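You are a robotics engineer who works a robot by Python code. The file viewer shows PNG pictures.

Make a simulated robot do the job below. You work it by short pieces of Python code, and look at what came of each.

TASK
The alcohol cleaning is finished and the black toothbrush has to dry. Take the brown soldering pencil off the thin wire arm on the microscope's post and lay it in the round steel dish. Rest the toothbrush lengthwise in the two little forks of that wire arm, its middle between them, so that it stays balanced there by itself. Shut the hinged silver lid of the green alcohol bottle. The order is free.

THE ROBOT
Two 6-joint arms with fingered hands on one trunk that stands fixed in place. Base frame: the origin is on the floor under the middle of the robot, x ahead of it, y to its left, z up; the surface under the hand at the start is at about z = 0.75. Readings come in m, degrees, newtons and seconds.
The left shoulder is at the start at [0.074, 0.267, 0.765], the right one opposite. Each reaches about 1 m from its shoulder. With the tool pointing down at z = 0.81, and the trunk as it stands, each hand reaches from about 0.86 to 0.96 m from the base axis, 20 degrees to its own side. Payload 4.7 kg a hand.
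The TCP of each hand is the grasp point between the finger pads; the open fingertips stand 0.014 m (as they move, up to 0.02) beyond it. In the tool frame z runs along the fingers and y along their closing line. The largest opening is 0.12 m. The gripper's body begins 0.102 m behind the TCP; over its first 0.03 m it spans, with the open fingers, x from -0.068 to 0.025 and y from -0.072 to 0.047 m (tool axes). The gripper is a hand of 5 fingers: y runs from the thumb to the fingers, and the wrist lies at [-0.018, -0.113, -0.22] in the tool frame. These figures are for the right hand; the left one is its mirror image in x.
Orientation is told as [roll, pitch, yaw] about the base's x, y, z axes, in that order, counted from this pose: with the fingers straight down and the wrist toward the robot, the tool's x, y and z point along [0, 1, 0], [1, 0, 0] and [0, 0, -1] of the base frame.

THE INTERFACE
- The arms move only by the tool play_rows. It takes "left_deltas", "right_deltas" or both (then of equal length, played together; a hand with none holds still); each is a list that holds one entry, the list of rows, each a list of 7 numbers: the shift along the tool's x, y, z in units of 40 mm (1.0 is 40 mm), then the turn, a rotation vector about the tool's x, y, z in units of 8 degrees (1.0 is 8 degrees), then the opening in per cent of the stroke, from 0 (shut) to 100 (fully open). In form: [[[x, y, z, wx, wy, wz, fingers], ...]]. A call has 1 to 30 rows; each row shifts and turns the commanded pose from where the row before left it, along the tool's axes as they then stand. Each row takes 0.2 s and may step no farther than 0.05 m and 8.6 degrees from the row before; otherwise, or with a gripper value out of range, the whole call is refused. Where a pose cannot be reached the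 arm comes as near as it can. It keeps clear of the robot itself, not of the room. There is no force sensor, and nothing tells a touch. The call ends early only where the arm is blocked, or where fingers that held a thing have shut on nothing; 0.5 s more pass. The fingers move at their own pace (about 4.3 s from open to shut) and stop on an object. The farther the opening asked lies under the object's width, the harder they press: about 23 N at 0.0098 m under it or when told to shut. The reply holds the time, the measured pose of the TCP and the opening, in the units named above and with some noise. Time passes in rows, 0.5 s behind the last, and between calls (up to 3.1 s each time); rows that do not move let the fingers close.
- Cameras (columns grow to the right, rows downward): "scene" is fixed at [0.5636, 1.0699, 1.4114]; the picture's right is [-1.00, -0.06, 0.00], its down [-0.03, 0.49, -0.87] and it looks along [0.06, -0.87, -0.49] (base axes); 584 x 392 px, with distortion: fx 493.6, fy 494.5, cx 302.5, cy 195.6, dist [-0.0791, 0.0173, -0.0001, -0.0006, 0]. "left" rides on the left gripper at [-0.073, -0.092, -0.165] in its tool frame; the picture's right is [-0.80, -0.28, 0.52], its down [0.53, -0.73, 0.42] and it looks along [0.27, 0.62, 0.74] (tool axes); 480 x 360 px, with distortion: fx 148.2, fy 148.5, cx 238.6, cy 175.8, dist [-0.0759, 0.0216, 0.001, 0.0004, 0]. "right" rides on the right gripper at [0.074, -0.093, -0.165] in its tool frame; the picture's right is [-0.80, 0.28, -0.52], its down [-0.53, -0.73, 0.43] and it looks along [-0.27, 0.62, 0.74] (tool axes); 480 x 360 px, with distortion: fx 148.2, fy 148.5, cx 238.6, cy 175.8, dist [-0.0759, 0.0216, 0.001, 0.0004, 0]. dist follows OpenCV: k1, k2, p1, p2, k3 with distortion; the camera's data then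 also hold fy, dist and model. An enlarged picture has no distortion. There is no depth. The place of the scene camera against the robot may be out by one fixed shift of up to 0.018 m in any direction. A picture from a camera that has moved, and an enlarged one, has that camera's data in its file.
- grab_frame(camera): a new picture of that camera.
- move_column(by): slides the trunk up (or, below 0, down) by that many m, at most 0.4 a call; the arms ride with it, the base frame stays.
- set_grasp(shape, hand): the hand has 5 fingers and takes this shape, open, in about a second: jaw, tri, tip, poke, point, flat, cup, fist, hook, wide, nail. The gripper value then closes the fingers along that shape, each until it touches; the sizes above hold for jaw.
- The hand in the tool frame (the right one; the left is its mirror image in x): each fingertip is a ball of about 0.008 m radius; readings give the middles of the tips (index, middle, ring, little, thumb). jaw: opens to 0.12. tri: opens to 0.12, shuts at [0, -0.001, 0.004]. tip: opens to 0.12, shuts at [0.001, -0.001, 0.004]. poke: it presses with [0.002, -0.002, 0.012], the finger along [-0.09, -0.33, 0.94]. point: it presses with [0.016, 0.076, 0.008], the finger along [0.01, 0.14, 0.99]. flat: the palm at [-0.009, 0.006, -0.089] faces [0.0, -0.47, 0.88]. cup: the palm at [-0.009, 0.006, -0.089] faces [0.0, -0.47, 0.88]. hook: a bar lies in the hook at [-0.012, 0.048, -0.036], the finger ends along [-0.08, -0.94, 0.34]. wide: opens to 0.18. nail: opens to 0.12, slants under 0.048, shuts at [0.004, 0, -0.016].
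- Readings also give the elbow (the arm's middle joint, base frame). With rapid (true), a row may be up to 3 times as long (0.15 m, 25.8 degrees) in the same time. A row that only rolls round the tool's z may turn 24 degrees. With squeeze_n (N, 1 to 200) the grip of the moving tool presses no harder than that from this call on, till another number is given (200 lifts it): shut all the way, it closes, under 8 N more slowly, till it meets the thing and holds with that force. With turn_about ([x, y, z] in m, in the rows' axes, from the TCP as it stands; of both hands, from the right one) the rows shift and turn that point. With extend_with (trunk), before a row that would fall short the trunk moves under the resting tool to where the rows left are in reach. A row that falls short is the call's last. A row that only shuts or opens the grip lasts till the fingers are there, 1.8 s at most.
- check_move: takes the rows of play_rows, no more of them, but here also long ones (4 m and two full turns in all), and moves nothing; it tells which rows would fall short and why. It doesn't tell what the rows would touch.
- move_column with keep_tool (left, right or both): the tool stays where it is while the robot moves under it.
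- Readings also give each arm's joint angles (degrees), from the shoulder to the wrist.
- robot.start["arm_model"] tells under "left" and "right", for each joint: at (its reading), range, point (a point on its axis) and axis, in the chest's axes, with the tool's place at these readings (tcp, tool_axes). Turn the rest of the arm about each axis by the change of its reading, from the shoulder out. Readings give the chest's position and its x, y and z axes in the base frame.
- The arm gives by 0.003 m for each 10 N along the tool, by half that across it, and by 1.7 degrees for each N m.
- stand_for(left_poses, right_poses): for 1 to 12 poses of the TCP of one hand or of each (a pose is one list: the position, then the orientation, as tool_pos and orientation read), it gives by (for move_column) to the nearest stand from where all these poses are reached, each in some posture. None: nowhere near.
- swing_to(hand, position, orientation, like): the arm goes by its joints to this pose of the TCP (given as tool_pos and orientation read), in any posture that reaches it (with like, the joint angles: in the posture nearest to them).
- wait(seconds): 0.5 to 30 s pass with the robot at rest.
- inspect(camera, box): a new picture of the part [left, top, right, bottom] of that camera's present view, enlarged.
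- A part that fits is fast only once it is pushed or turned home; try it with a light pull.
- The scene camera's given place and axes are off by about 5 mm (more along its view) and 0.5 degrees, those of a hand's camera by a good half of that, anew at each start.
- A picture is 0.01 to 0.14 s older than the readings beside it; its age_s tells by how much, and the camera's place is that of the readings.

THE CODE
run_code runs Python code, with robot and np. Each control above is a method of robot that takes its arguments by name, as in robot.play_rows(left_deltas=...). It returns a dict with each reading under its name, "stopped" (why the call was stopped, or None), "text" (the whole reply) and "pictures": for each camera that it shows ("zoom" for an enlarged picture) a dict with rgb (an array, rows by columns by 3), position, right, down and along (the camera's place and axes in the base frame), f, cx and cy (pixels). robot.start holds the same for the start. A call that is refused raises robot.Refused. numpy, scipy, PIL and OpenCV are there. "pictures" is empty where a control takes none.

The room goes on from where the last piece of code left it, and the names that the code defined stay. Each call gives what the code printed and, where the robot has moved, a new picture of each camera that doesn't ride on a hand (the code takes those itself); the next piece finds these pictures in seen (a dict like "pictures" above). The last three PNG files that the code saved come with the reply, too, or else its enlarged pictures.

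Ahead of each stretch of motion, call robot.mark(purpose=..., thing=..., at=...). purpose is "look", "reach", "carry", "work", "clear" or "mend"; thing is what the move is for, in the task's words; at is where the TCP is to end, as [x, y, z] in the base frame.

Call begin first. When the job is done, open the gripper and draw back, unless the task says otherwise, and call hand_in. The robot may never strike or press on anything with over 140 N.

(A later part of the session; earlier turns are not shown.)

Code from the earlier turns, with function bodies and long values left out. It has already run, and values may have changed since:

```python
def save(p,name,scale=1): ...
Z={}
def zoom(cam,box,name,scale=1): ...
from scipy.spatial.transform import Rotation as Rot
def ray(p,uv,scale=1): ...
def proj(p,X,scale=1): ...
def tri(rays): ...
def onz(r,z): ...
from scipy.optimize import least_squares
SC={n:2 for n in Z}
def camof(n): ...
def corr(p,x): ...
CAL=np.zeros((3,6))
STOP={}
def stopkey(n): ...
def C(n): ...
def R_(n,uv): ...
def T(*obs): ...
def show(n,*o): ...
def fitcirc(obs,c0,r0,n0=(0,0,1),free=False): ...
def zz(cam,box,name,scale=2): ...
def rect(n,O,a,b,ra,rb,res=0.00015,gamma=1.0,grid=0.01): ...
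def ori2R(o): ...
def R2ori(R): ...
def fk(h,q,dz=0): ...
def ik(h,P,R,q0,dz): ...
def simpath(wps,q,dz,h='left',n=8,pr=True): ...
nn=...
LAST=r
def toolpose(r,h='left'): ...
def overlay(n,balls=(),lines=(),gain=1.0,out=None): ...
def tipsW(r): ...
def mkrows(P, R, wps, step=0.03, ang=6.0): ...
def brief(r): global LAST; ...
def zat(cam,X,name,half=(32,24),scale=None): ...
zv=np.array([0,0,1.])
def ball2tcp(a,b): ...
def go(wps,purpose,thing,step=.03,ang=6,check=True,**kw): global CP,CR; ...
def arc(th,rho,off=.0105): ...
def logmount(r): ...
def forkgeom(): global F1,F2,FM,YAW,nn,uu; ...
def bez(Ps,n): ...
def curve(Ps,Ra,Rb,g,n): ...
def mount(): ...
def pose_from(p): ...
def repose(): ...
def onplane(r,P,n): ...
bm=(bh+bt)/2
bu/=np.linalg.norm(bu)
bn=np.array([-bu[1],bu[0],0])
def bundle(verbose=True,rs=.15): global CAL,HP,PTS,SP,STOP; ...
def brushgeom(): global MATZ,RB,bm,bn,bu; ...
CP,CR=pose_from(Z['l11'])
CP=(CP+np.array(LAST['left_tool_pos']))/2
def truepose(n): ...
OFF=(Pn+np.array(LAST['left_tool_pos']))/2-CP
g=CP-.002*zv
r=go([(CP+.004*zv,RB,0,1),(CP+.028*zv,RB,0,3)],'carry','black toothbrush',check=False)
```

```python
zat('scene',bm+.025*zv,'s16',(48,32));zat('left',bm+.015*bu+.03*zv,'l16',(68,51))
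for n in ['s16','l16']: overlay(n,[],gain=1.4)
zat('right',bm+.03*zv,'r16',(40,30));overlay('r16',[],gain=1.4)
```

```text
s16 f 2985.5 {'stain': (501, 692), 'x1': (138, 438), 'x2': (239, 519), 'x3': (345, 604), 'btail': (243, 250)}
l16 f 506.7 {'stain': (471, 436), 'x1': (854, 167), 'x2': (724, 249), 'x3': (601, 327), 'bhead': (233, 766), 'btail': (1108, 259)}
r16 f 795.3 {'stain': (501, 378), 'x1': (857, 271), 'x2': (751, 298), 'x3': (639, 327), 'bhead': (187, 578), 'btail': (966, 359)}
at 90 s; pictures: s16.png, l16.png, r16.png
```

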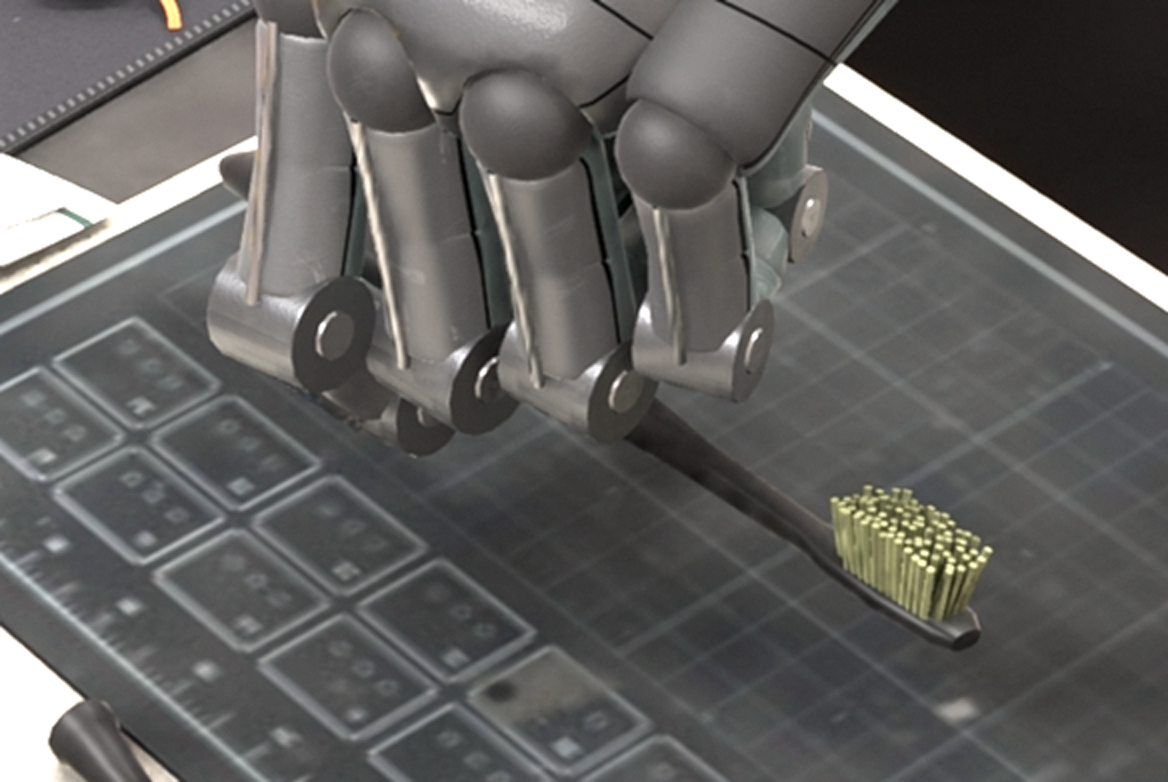

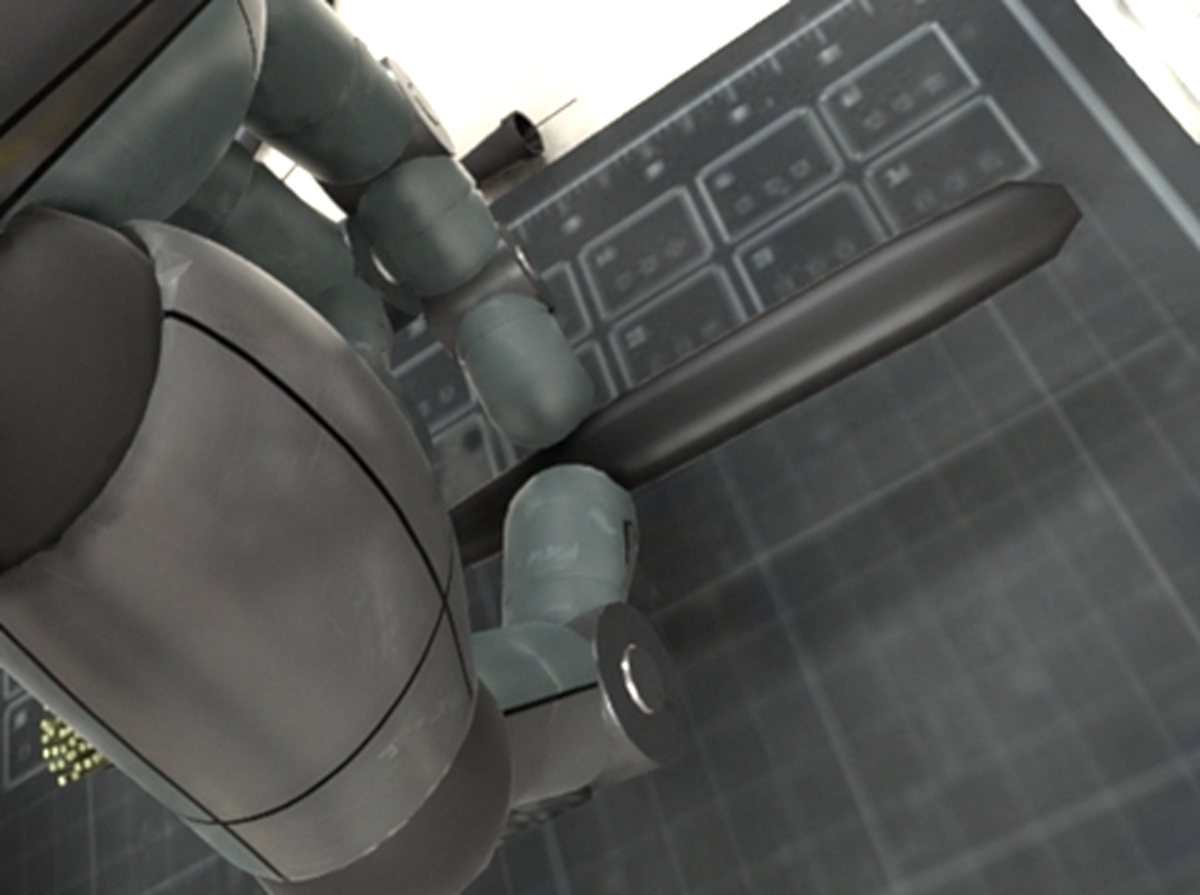

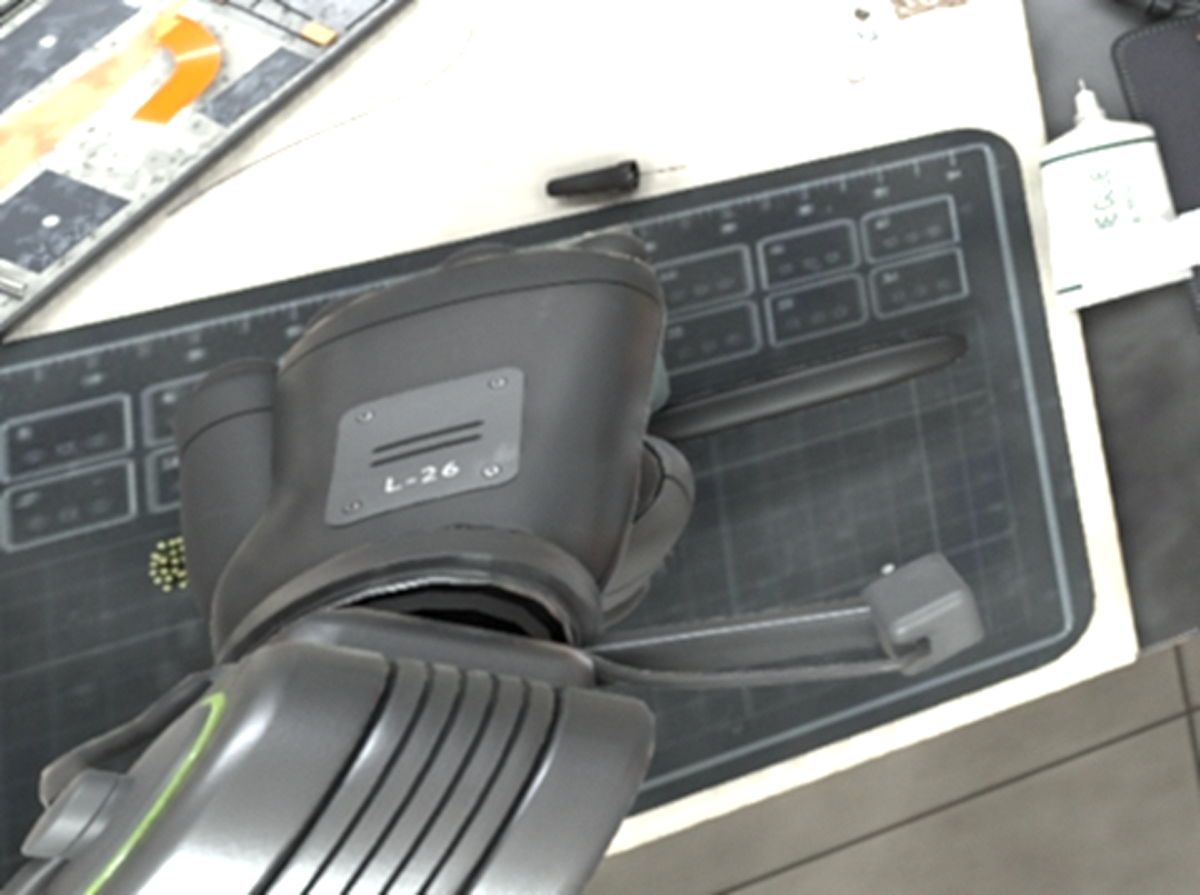

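```python
def refine(n,obs,rs=.15):
    sk=np.array([.0006]*3+[np.radians(rs)]*3)
    def f(x):
        c=corr(Z[n],CAL[camof(n)]+x);return np.concatenate([x/sk]+[(proj(c,PTS[k],SC[n])-np.array(uv))/1.5 for k,uv in obs])
    s=least_squares(f,np.zeros(6),x_scale=.001);STOP[stopkey(n)]=s.x;print(n,'refined',(s.x[:3]*1000).round(1),np.degrees(s.x[3:]).round(2),(s.fun[6:]*1.5).round(1))
refine('l16',[('stain',(476,437)),('x1',(857,167)),('x2',(728,249)),('x3',(604,326))])
refine('r16',[('x1',(865,272)),('x2',(759,299))])
# brush frame: x along head->tail through the end centres
B0=(PTS['bhead']+PTS['btail'])/2+.0003*bn+.0004*zv;ex=PTS['btail']-PTS['bhead'];ex/=np.linalg.norm(ex);BR0=np.stack([ex,bn,np.cross(ex,bn)],1)
BM={'head':BR0.T@(PTS['bhead']-B0),'tail':BR0.T@(PTS['btail']-B0)}
for k,uv in [('rp',(602,391)),('r2',(671,350)),('r3',(724,353)),('rm',(746,355)),('fm',(903,490)),('fp',(789,559))]:
    BM[k]=BR0.T@(onz(R_('s_br2',uv),MATZ+.0128)-B0)
print(BM)
BS=np.array([-90,-86,-78,-66,-57,-45,-30,-20,-10,0,10,22,45,68,83,90])/1000
BA=np.array([2,4.2,5.3,5.2,3,2.8,3.1,4,4.9,5.7,6.3,6.9,7.1,7.1,6.3,2.5])/1000
BB=np.array([1.2,2,2.2,2.2,2.2,2.2,2.4,2.8,3.1,3.4,3.6,3.7,3.7,3.6,3,1.3])/1000
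def section(s,m=24):
    a=np.interp(s,BS,BA);b=np.interp(s,BS,BB);t=np.linspace(0,2*np.pi,m+1)
    return np.stack([0*t+s,a*np.sign(np.cos(t))*np.abs(np.cos(t))**(2/3),b*np.sign(np.sin(t))*np.abs(np.sin(t))**(2/3)],1)
def silh(n,P,R):
    c=R.T@(C(n)['position']-P);w=np.array([0,c[2],-c[1]]);L1=[];L2=[]
    for s in BS:
        S=section(s,72);k=S@w;L1.append(S[k.argmax()]);L2.append(S[k.argmin()])
    return [np.array(L1+L2[::-1]+L1[:1])@R.T+P]
def fitbrush(pts,edges,P,R):
    def f(x):
        P1=P+x[:3];R1=R@Rot.from_rotvec(x[3:]).as_matrix();r=[x/np.array([.02,.02,.02,.3,.3,.3])]
        for k,n,uv in pts:
            W=P1+R1@BM[k];mm=((W-cs[n]['position'])@cs[n]['along'])/Z[n]['f']/SC[n];r.append((proj(cs[n],W,SC[n])-np.array(uv))*mm/.0004)
        for (o,d) in er:
            o=R1.T@(o-P1);d=R1.T@d;t=-(o[1:]@d[1:])/(d[1:]@d[1:]);X=o+t*d;w=X[1:]/np.linalg.norm(X[1:]);s=X[0]
            for it in range(2):
                a=np.interp(s,BS,BA);b=np.interp(s,BS,BB);h=(abs(a*w[0])**1.5+abs(b*w[1])**1.5)**(2/3)
                pt=np.array([a*np.sign(w[0])*(abs(a*w[0])/h)**.5,b*np.sign(w[1])*(abs(b*w[1])/h)**.5]);s=X[0]+d[0]*(pt@d[1:])/(d[1:]@d[1:])
            r.append([(np.linalg.norm(X[1:])-h)/.0003])
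        return np.concatenate(r)
    cs={n:C(n) for _,n,_ in pts};er=[R_(n,uv) for n,L in edges for uv in L]
    s=least_squares(f,np.zeros(6),x_scale=.001);print('res',s.fun[6:].round(1))
    return P+s.x[:3],R@Rot.from_rotvec(s.x[3:]).as_matrix()
def describe(P,R):
    print('brush mid',P,'yaw',np.degrees(np.arctan2(R[0,0],-R[1,0])).round(2),'tail-up',np.degrees(np.arcsin(R[2,0])).round(2),'roll(far side up)',np.degrees(np.arcsin(R[2,1])).round(2))
describe(B0,BR0)
Pf,Rf=fitbrush([('head','s_br',(894,671)),('head','l11',(85,800)),('tail','l12',(1042,216)),('tail','l11',(1109,119)),('rp','s_br2',(602,391)),('fm','s_br2',(903,490))],[('l11',[(300,640),(320,656),(470,505),(500,545),(640,372),(680,441),(860,228),(900,300)]),('s_br',[(330,180),(470,285),(600,403),(680,482),(280,240),(450,368),(600,470),(690,535)])],B0,BR0);describe(Pf,Rf)
Pb,Rb=fitbrush([('head','s16',(965,640)),('tail','l16',(1072,200)),('tail','r16',(965,345)),('rp','s16',(835,499)),('r2','s16',(868,488)),('r3','s16',(897,491)),('rm','s16',(908,492)),('fm','s16',(988,549))],[('l16',[(640,386),(672,470),(455,509),(472,566),(850,262),(890,354)]),('s16',[(700,438),(670,465),(790,503),(770,531)])],B0+.027*zv,BR0)
describe(Pb,Rb)
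Pt,Rt=truepose('l16');HB=(Rt.T@(Pb-Pt),Rt.T@Rb);print(Pt,R2ori(Rt),HB)
for n in ['s16','l16']: overlay(n,[(Pb+Rb@BM[k],.0006) for k in BM],silh(n,Pb,Rb),gain=1.4)
overlay('l11',[(B0+BR0@BM[k],.0006) for k in BM],silh('l11',B0,BR0),gain=1.4)
```

```text
l16 refined [-0.3 -0.  -0. ] [ 0.01 -0.08  0.03] [-0.9 -1.   0.3 -0.4 -0.6  0.1  0.7  1.3]
r16 refined [-0.1 -0.  -0.1] [ 0.01 -0.11  0.05] [-0.5  0.1  0.3 -0.2]
{'head': array([-0.0899, -0.0003, -0.0004]), 'tail': array([ 0.0899, -0.0003, -0.0004]), 'rp': array([-0.063 ,  0.0038,  0.0115]), 'r2': array([-0.0631, -0.0034,  0.0115]), 'r3': array([-0.0661, -0.0063,  0.0115]), 'rm': array([-0.0674, -0.0074,  0.0115]), 'fm': array([-0.0865, -0.006 ,  0.0118]), 'fp': array([-0.0862,  0.0058,  0.0118])}
brush mid [0.6378 0.3116 0.7611] yaw 44.93 tail-up 0.76 roll(far side up) 0.0
res [ 0.3 -0.2 -0.7 -0.1 -0.6 -0.3 -0.5 -2.1 -0.4  0.6 -0.4  0.1 -3.7 -0.8
 -0.1 -2.6  2.8 -0.8 -0.3  0.3  0.5  2.4  1.  -1.3  1.4 -0.2  0.3  1. ]
brush mid [0.6376 0.3117 0.7617] yaw 44.89 tail-up 0.97 roll(far side up) -2.28
res [ 1.8 -0.1  0.9 -1.6  0.8  2.1  0.1  0.5  0.7 -0.3 -0.2 -0.4 -0.1 -0.2
  0.4 -0.4 -0.9 -1.  -1.4  0.  -0.   0.2  0.5 -2.5 -0.9 -0.1]
brush mid [0.6379 0.3118 0.7875] yaw 45.58 tail-up -3.7 roll(far side up) 10.32
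[0.6416 0.3083 0.7793] [ 0.1787 -0.0054 44.9809] (array([ 0.0051, -0.0001, -0.0081]), array([[-0.9981, -0.0007, -0.0624],
       [ 0.0104,  0.9838, -0.1787],
       [ 0.0615, -0.179 , -0.9819]]))
at 90 s; pictures: s16.png, l16.png, l11.png
```

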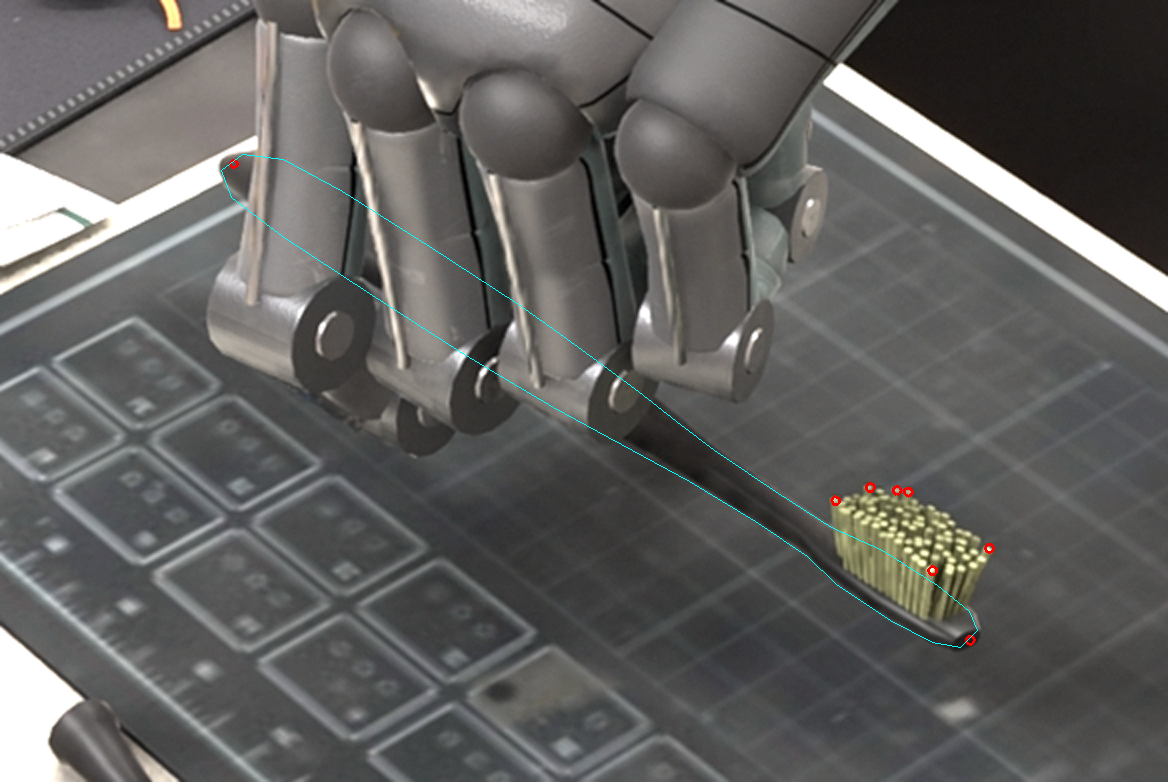

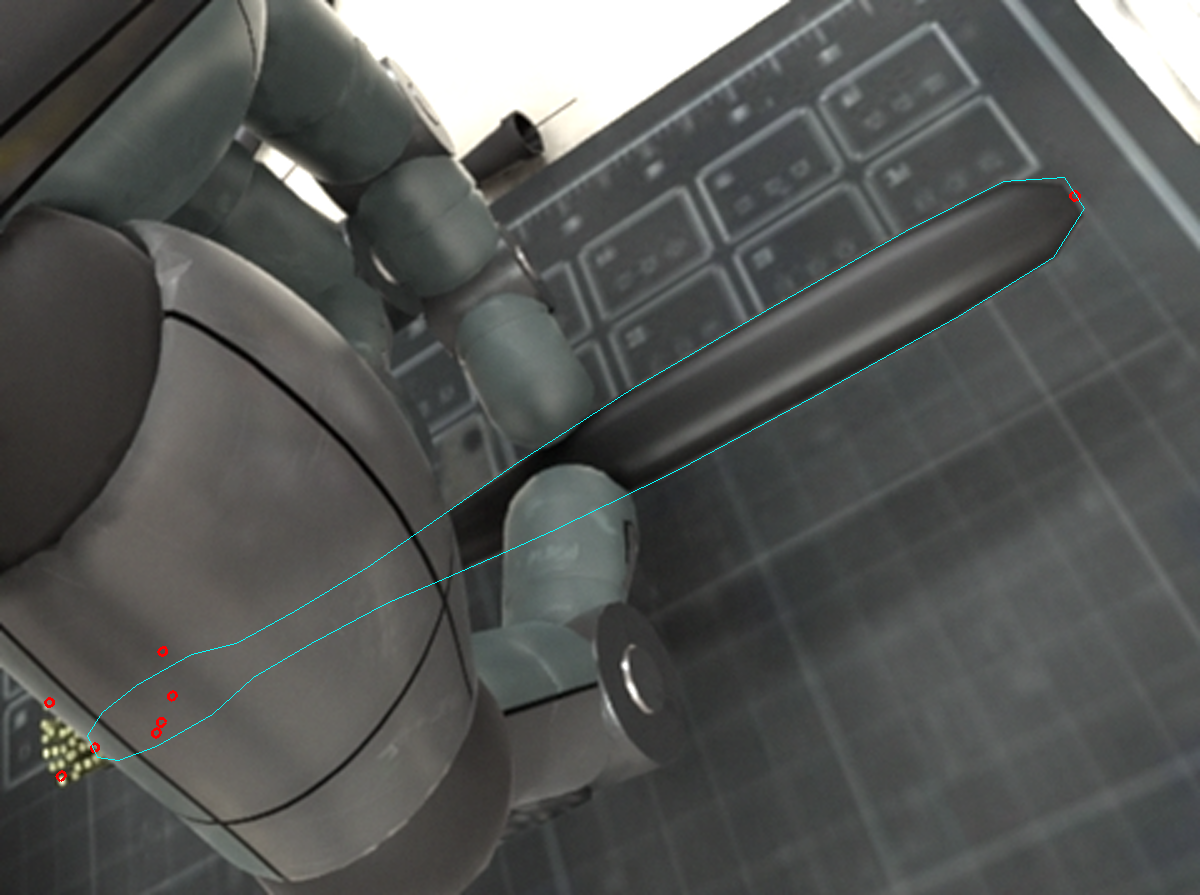

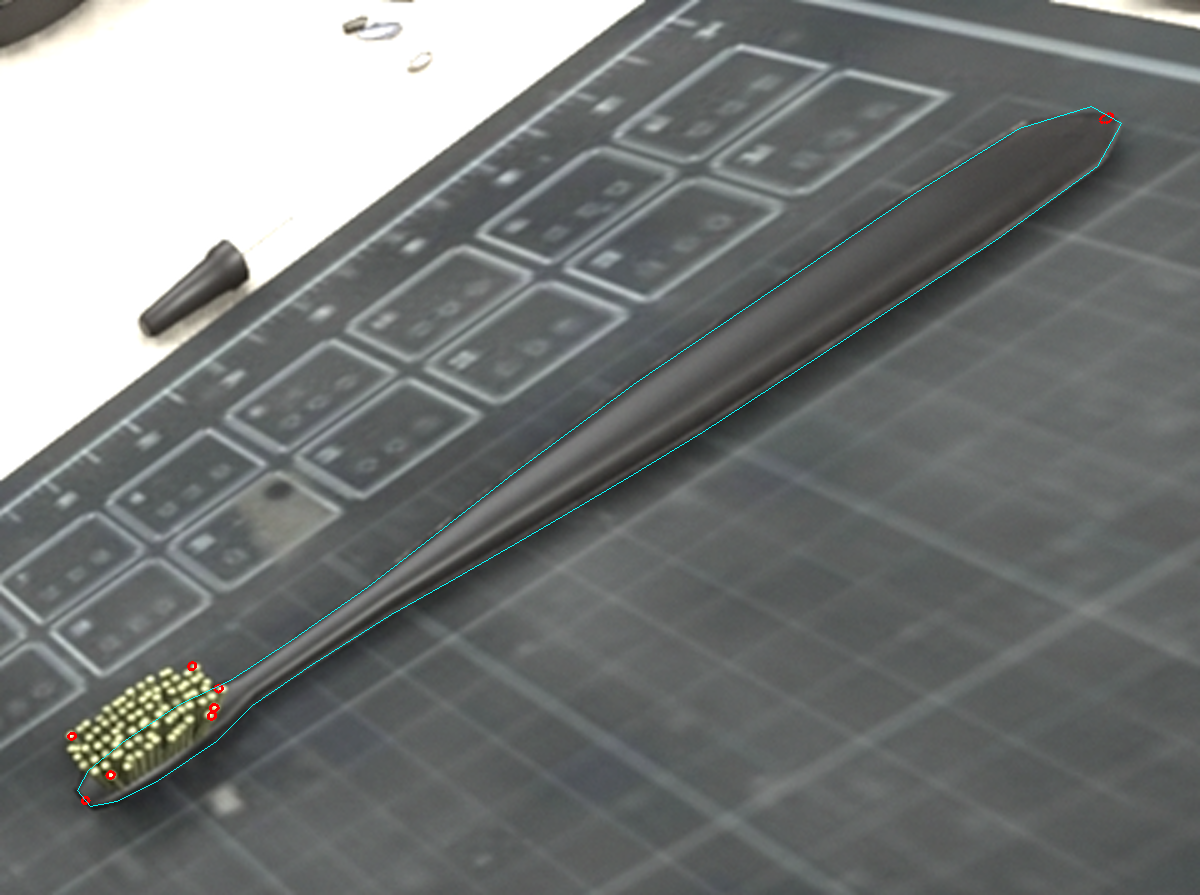

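```python
forkgeom()
def target(pitch=5.0,roll=0.0,dz=0.0,smid=.009,dn=0.0):
    Rb=np.stack([uu,nn,zv],1)@Rot.from_euler('y',-pitch,degrees=True).as_matrix()@Rot.from_euler('x',roll,degrees=True).as_matrix()
    Pb=FM+dz*zv+dn*nn-Rb[:,0]*smid
    Rt=Rb@HB[1].T;return Pb-Rt@HB[0],Rt,Pb,Rb
Ph,Rh,_,_=target(dz=.011);print(Ph,R2ori(Rh))
Ph=Ph-np.array([.0008,.0004,.001])
top=Ph+.018*zv-.004*nn
wps=curve([CP,CP+.10*zv+.01*nn,top-.12*nn+.025*zv,top],RB,Rh,0,22)+[(Ph+.010*zv-.001*nn,Rh,0,1),(Ph,Rh,0,3)]
q=np.array(LAST['left_joint angles'])
for w in wps[1::3]+wps[-1:]:
    q,e=ik('left',w[0],w[1],q,.48);print(((w[0]-FM)@np.stack([uu,nn,zv],1)).round(3),q.round(),round(e,1))
r=go(wps,'carry','black toothbrush')
if r:
    logmount(LAST);zz('scene',[135,178,215,236],'s17');zat('left',FM+.015*uu+.008*zv,'l17',(68,51))
    Pt,Rt=pose_from(Z['l17']);Pb,Rb=Pt+Rt@HB[0],Rt@HB[1];describe(Pb,Rb)
    for n in ['s17','l17']: overlay(n,[(Pb+Rb@BM[k],.0006) for k in BM],silh(n,Pb,Rb),gain=1.3)
    zz('scene',[150,193,192,223],'s17f');overlay('s17f',gain=1.5)
```

```text
F1 [0.8634 0.2924 0.926 ] F2 [0.8965 0.255  0.926 ] FM [0.8799 0.2737 0.926 ] yaw 41.46287010549236 41.48124868074175
[0.8772 0.2749 0.929 ] [-8.7156 10.2036 39.95  ]
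[-0.181 -0.154 -0.131] [ 22.   4.   0. 103. -23. -99.  42.] 0.0
[-0.169 -0.15  -0.096] [  26.    5.    0.  104.  -20. -104.   42.] 0.0
[-0.138 -0.14  -0.055] [  33.    7.    0.  101.  -17. -108.   43.] 0.0
[-0.093 -0.122 -0.016] [  40.    8.    0.   94.  -13. -109.   46.] 0.0
[-0.048 -0.095  0.011] [  48.    9.    0.   83.   -8. -106.   49.] 0.0
[-0.017 -0.059  0.023] [  54.   12.    0.   71.   -3. -100.   50.] 0.0
[-0.004 -0.024  0.023] [ 59.  14.   0.  60.   1. -93.  50.] 0.0
[-0.003 -0.003  0.012] [ 60.  15.   0.  53.   2. -88.  49.] 0.0
[-0.003 -0.002  0.002] [ 60.  15.   0.  52.   2. -87.  49.] 0.0
t 96.2 stopped None pos [0.8763, 0.2751, 0.927] ori [-8.6, 10.2, 40.2] w 0.0039 
  tips [-0.0049, 0.01, -0.0149] [-0.0031, -0.0141, -0.0167] q [58.9, 15.0, 0.0, 55.6, 2.1, -89.0, 49.7] elbow [0.4707, 0.3055, 1.068] chest [0.0073, 0.0015, 1.2431]
  rows 26 cmd [0.8764 0.2745 0.928 ] [-8.72 10.2  39.95] err mm [-0.1  0.6 -1. ]
l17 f 505.4 {'tip': (271, 630), 'ofront': (316, 605), 'button': (626, 431), 'F1n': (400, 607), 'F1f': (373, 527), 'F2n': (682, 463), 'F2f': (643, 385), 'red': (804, 353), 'bolt': (705, 509)}
brush mid [0.8737 0.2808 0.9338] yaw 41.6 tail-up 5.0 roll(far side up) -0.07
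at 96 s; pictures: scene, s17.png, l17.png, s17f.png
```

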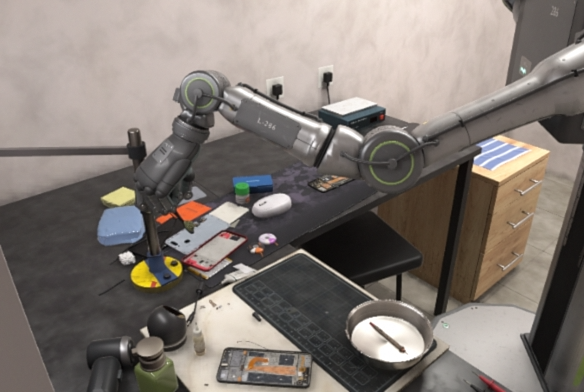

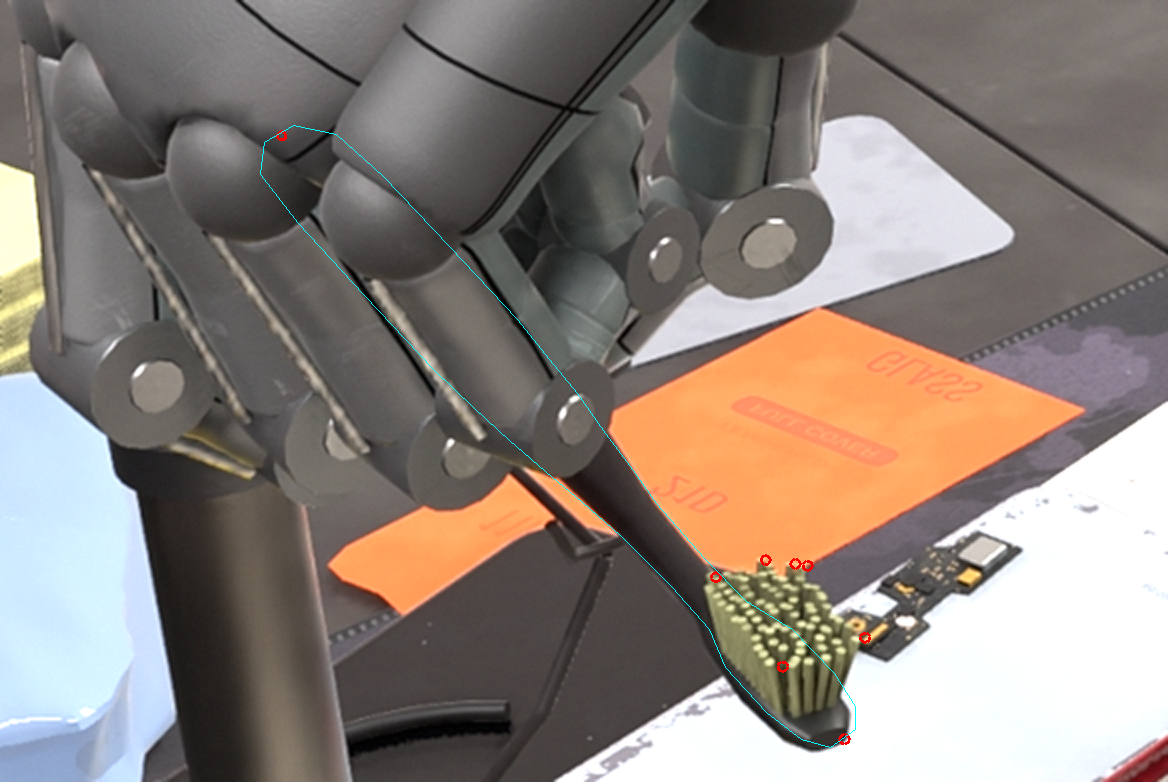

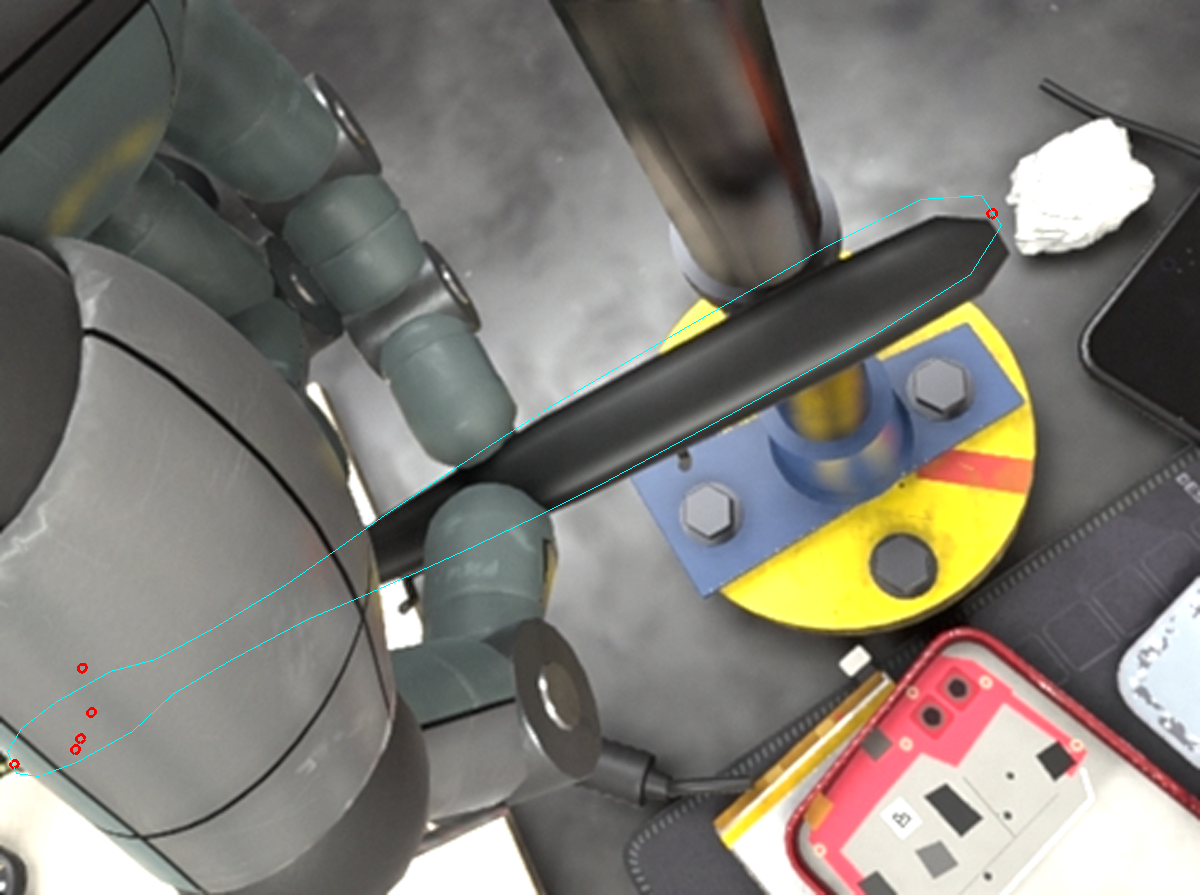

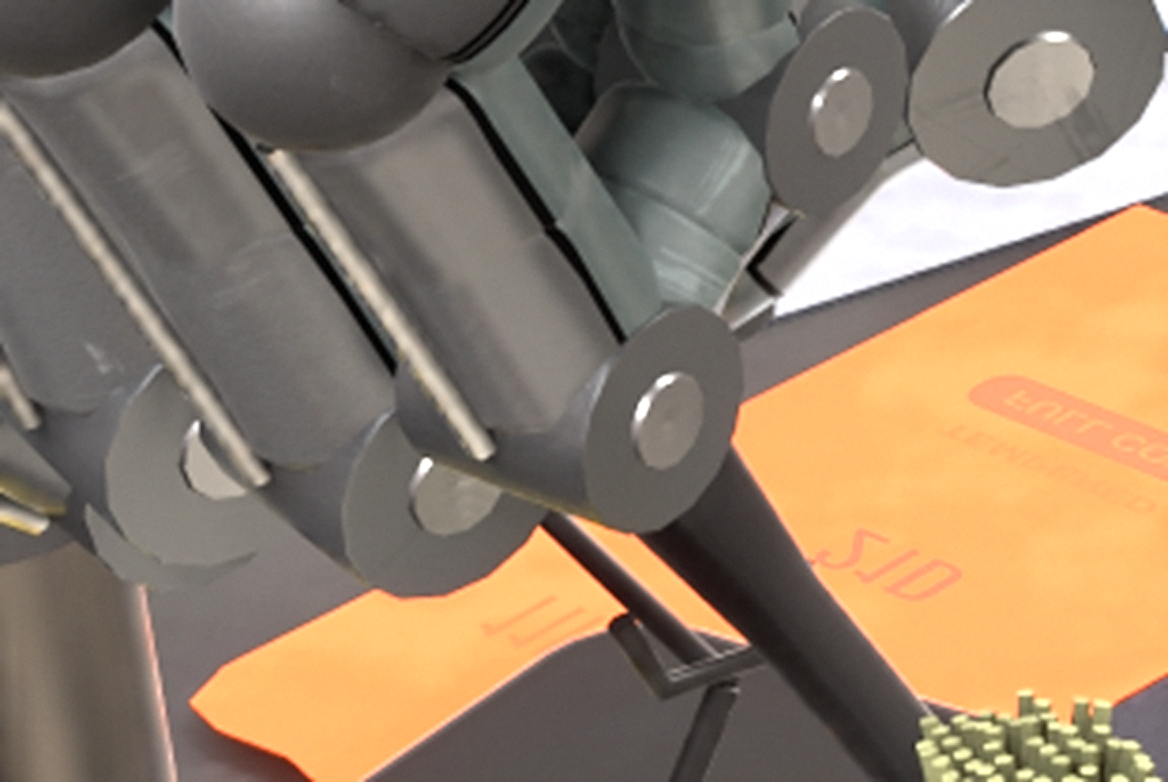

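```python
zat('left',FM+.002*uu,'l17f',(32,24));overlay('l17f',gain=1.6)
zat('scene',Pb+Rb@np.array([-.06,0,0]),'s17h',(21,14));overlay('s17h',gain=1.6)
zat('right',FM+.02*uu,'r17',(32,24));overlay('r17',[(Pb+Rb@BM[k],.0006) for k in BM],gain=1.4)
```

```text
l17f f 1095.4 {'tip': (27, 741), 'ofront': (124, 687), 'button': (796, 310), 'F1n': (307, 691), 'F1f': (247, 519), 'F2n': (917, 379), 'F2f': (833, 211), 'red': (1182, 142), 'bolt': (967, 479)}
s17h f 6776.7 {'tip': (452, 322), 'ofront': (390, 269), 'F1n': (395, 131), 'F1f': (205, 199)}
r17 f 1014.9 {'tip': (309, 485), 'ofront': (352, 480), 'button': (621, 446), 'hole': (1001, 805), 'F1n': (421, 496), 'F1f': (416, 448), 'F2n': (646, 473), 'F2f': (639, 427), 'red': (744, 442), 'bolt': (568, 567)}
at 96 s; pictures: l17f.png, s17h.png, r17.png
```

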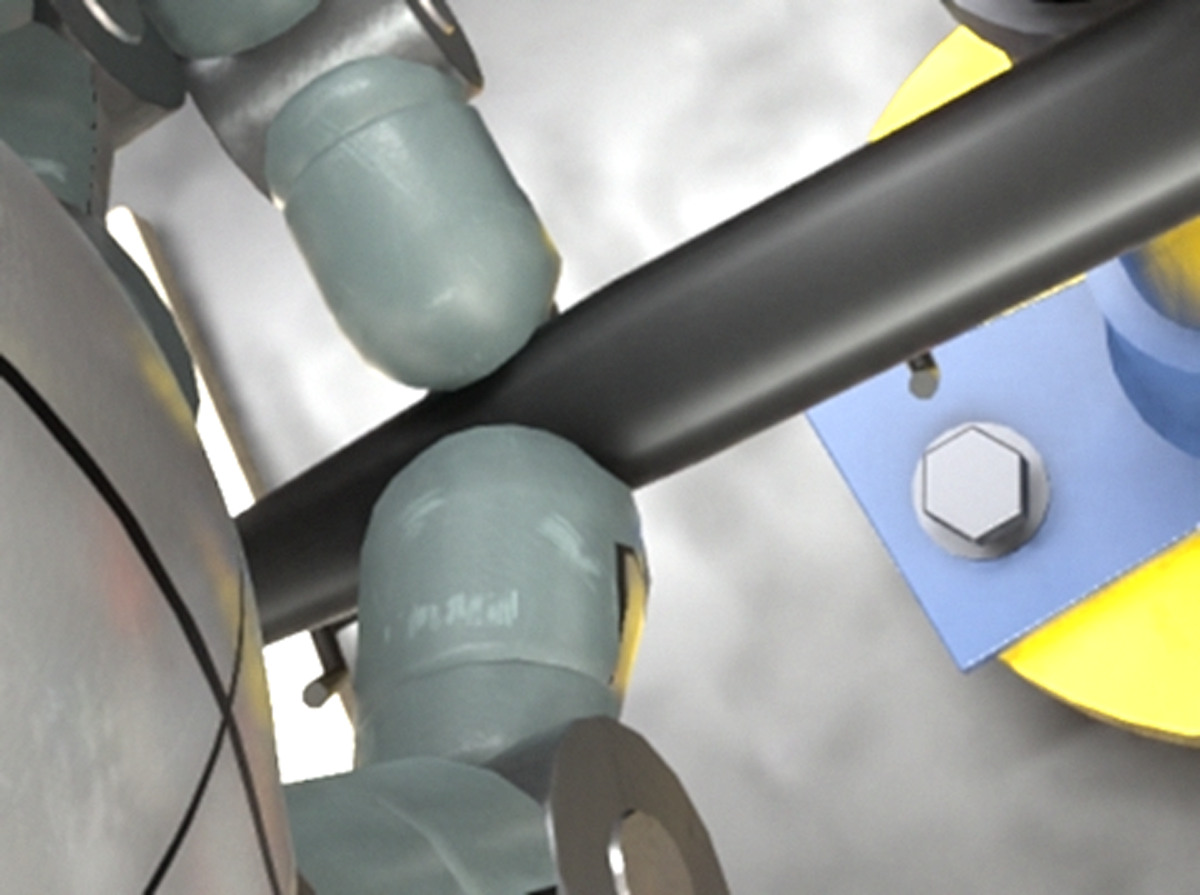

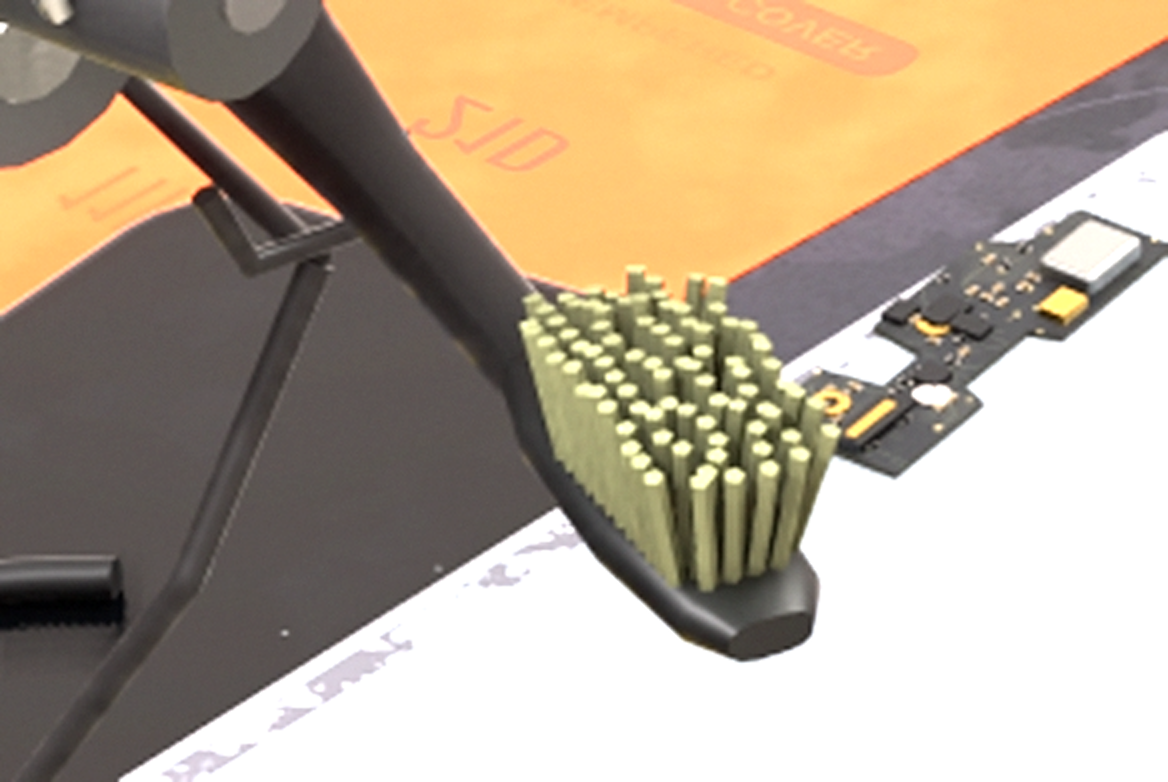

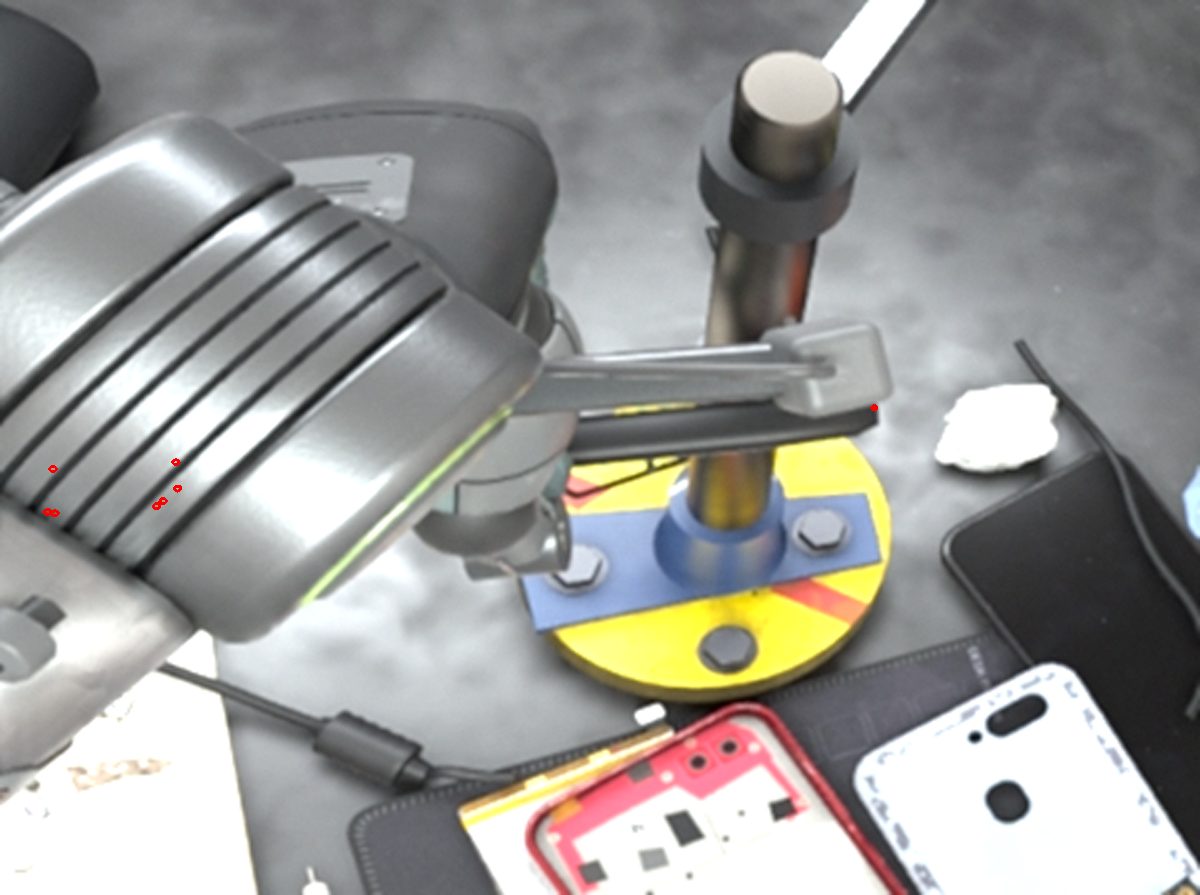

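```python
refine('l17f',[('F1n',(316,693)),('F2n',(924,383)),('bolt',(973,482))]);print(stopkey('l17f')==stopkey('l17'))
refine('r17',[('bolt',(576,566)),('hole',(1008,802)),('F2n',(652,472))])
Pb,Rb=fitbrush([('head','s17h',(772,636)),('rp','s17h',(533,298)),('r2','s17h',(636,270)),('r3','s17h',(696,279)),('rm','s17h',(716,281)),('fm','s17h',(830,431)),('fp','s17h',(653,477)),('tail','l17',(997,236))],
 [('s17h',[(323,8),(392,120),(455,205),(520,278),(230,105),(350,230),(440,325),(495,382)]),('l17f',[(240,515),(420,397),(600,290),(870,140),(1020,60),(268,644),(350,610),(640,486),(800,411),(1090,272)]),('l17',[(930,217),(975,298)]),('r17',[(620,417),(690,408),(600,461),(800,443)])],Pb,Rb)
describe(Pb,Rb)
def rel(Pb,Rb):
    for nm,F in [('F1',F1),('F2',F2)]:
        s=((F-Pb)@uu)/(Rb[:,0]@uu);X=Pb+s*Rb[:,0]-F;print(nm,'s',round(s*1000,1),'n',round(X@nn*1000,1),'z',round(X[2]*1000,1))
rel(Pb,Rb)
Pt,Rt=truepose('l17f');HB2=(Rt.T@(Pb-Pt),Rt.T@Rb);print(Pt,R2ori(Rt),CP,R2ori(CR));print('pinch pt in tool: before',HB[0]+HB[1][:,0]*.0084,'now',HB2[0]+HB2[1][:,0]*.0084)
for n in ['s17h','l17','r17']: overlay(n,[(Pb+Rb@BM[k],.0006) for k in BM]+[(PTS[k],.0009) for k in ['F1n','F1f','F2n','F2f']],silh(n,Pb,Rb),gain=1.3)
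```

```text
l17f refined [-0.4 -0.1 -0.4] [ 0.05 -0.07 -0.01] [-0.8  0.5  0.5 -0.4  0.1 -0.2]
True
r17 refined [ 0. -0. -0.] [-0.06 -0.11  0.06] [-0.7 -0.4 -0.3  0.7  0.9 -0.2]
res [ 0.2  0.4 -0.6 -0.3 -0.5 -0.4 -0.4 -0.2  0.4  0.3 -0.3  0.   0.4  0.4
  0.3 -0.5  0.1 -0.7 -0.8 -0.1 -1.3  1.   0.4 -1.  -1.  -0.2 -0.5 -0.1
 -0.1 -0.1 -0.3 -0.3 -0.1  1.1  0.   1.1 -2.8 -1.2 -5.1 -2.5]
brush mid [0.8728 0.2817 0.9348] yaw 39.82 tail-up 4.65 roll(far side up) 3.21
F1 s -14.4 n 0.4 z 7.6
F2 s 35.8 n -1.1 z 11.7
[0.8768 0.2756 0.9273] [-8.6745 10.1954 40.1084] [0.8764 0.2745 0.928 ] [-8.7156 10.2036 39.95  ]
pinch pt in tool: before [-0.0033 -0.0001 -0.0076] now [-0.0024 -0.0007 -0.0079]
at 96 s; pictures: s17h.png, l17.png, r17.png
```

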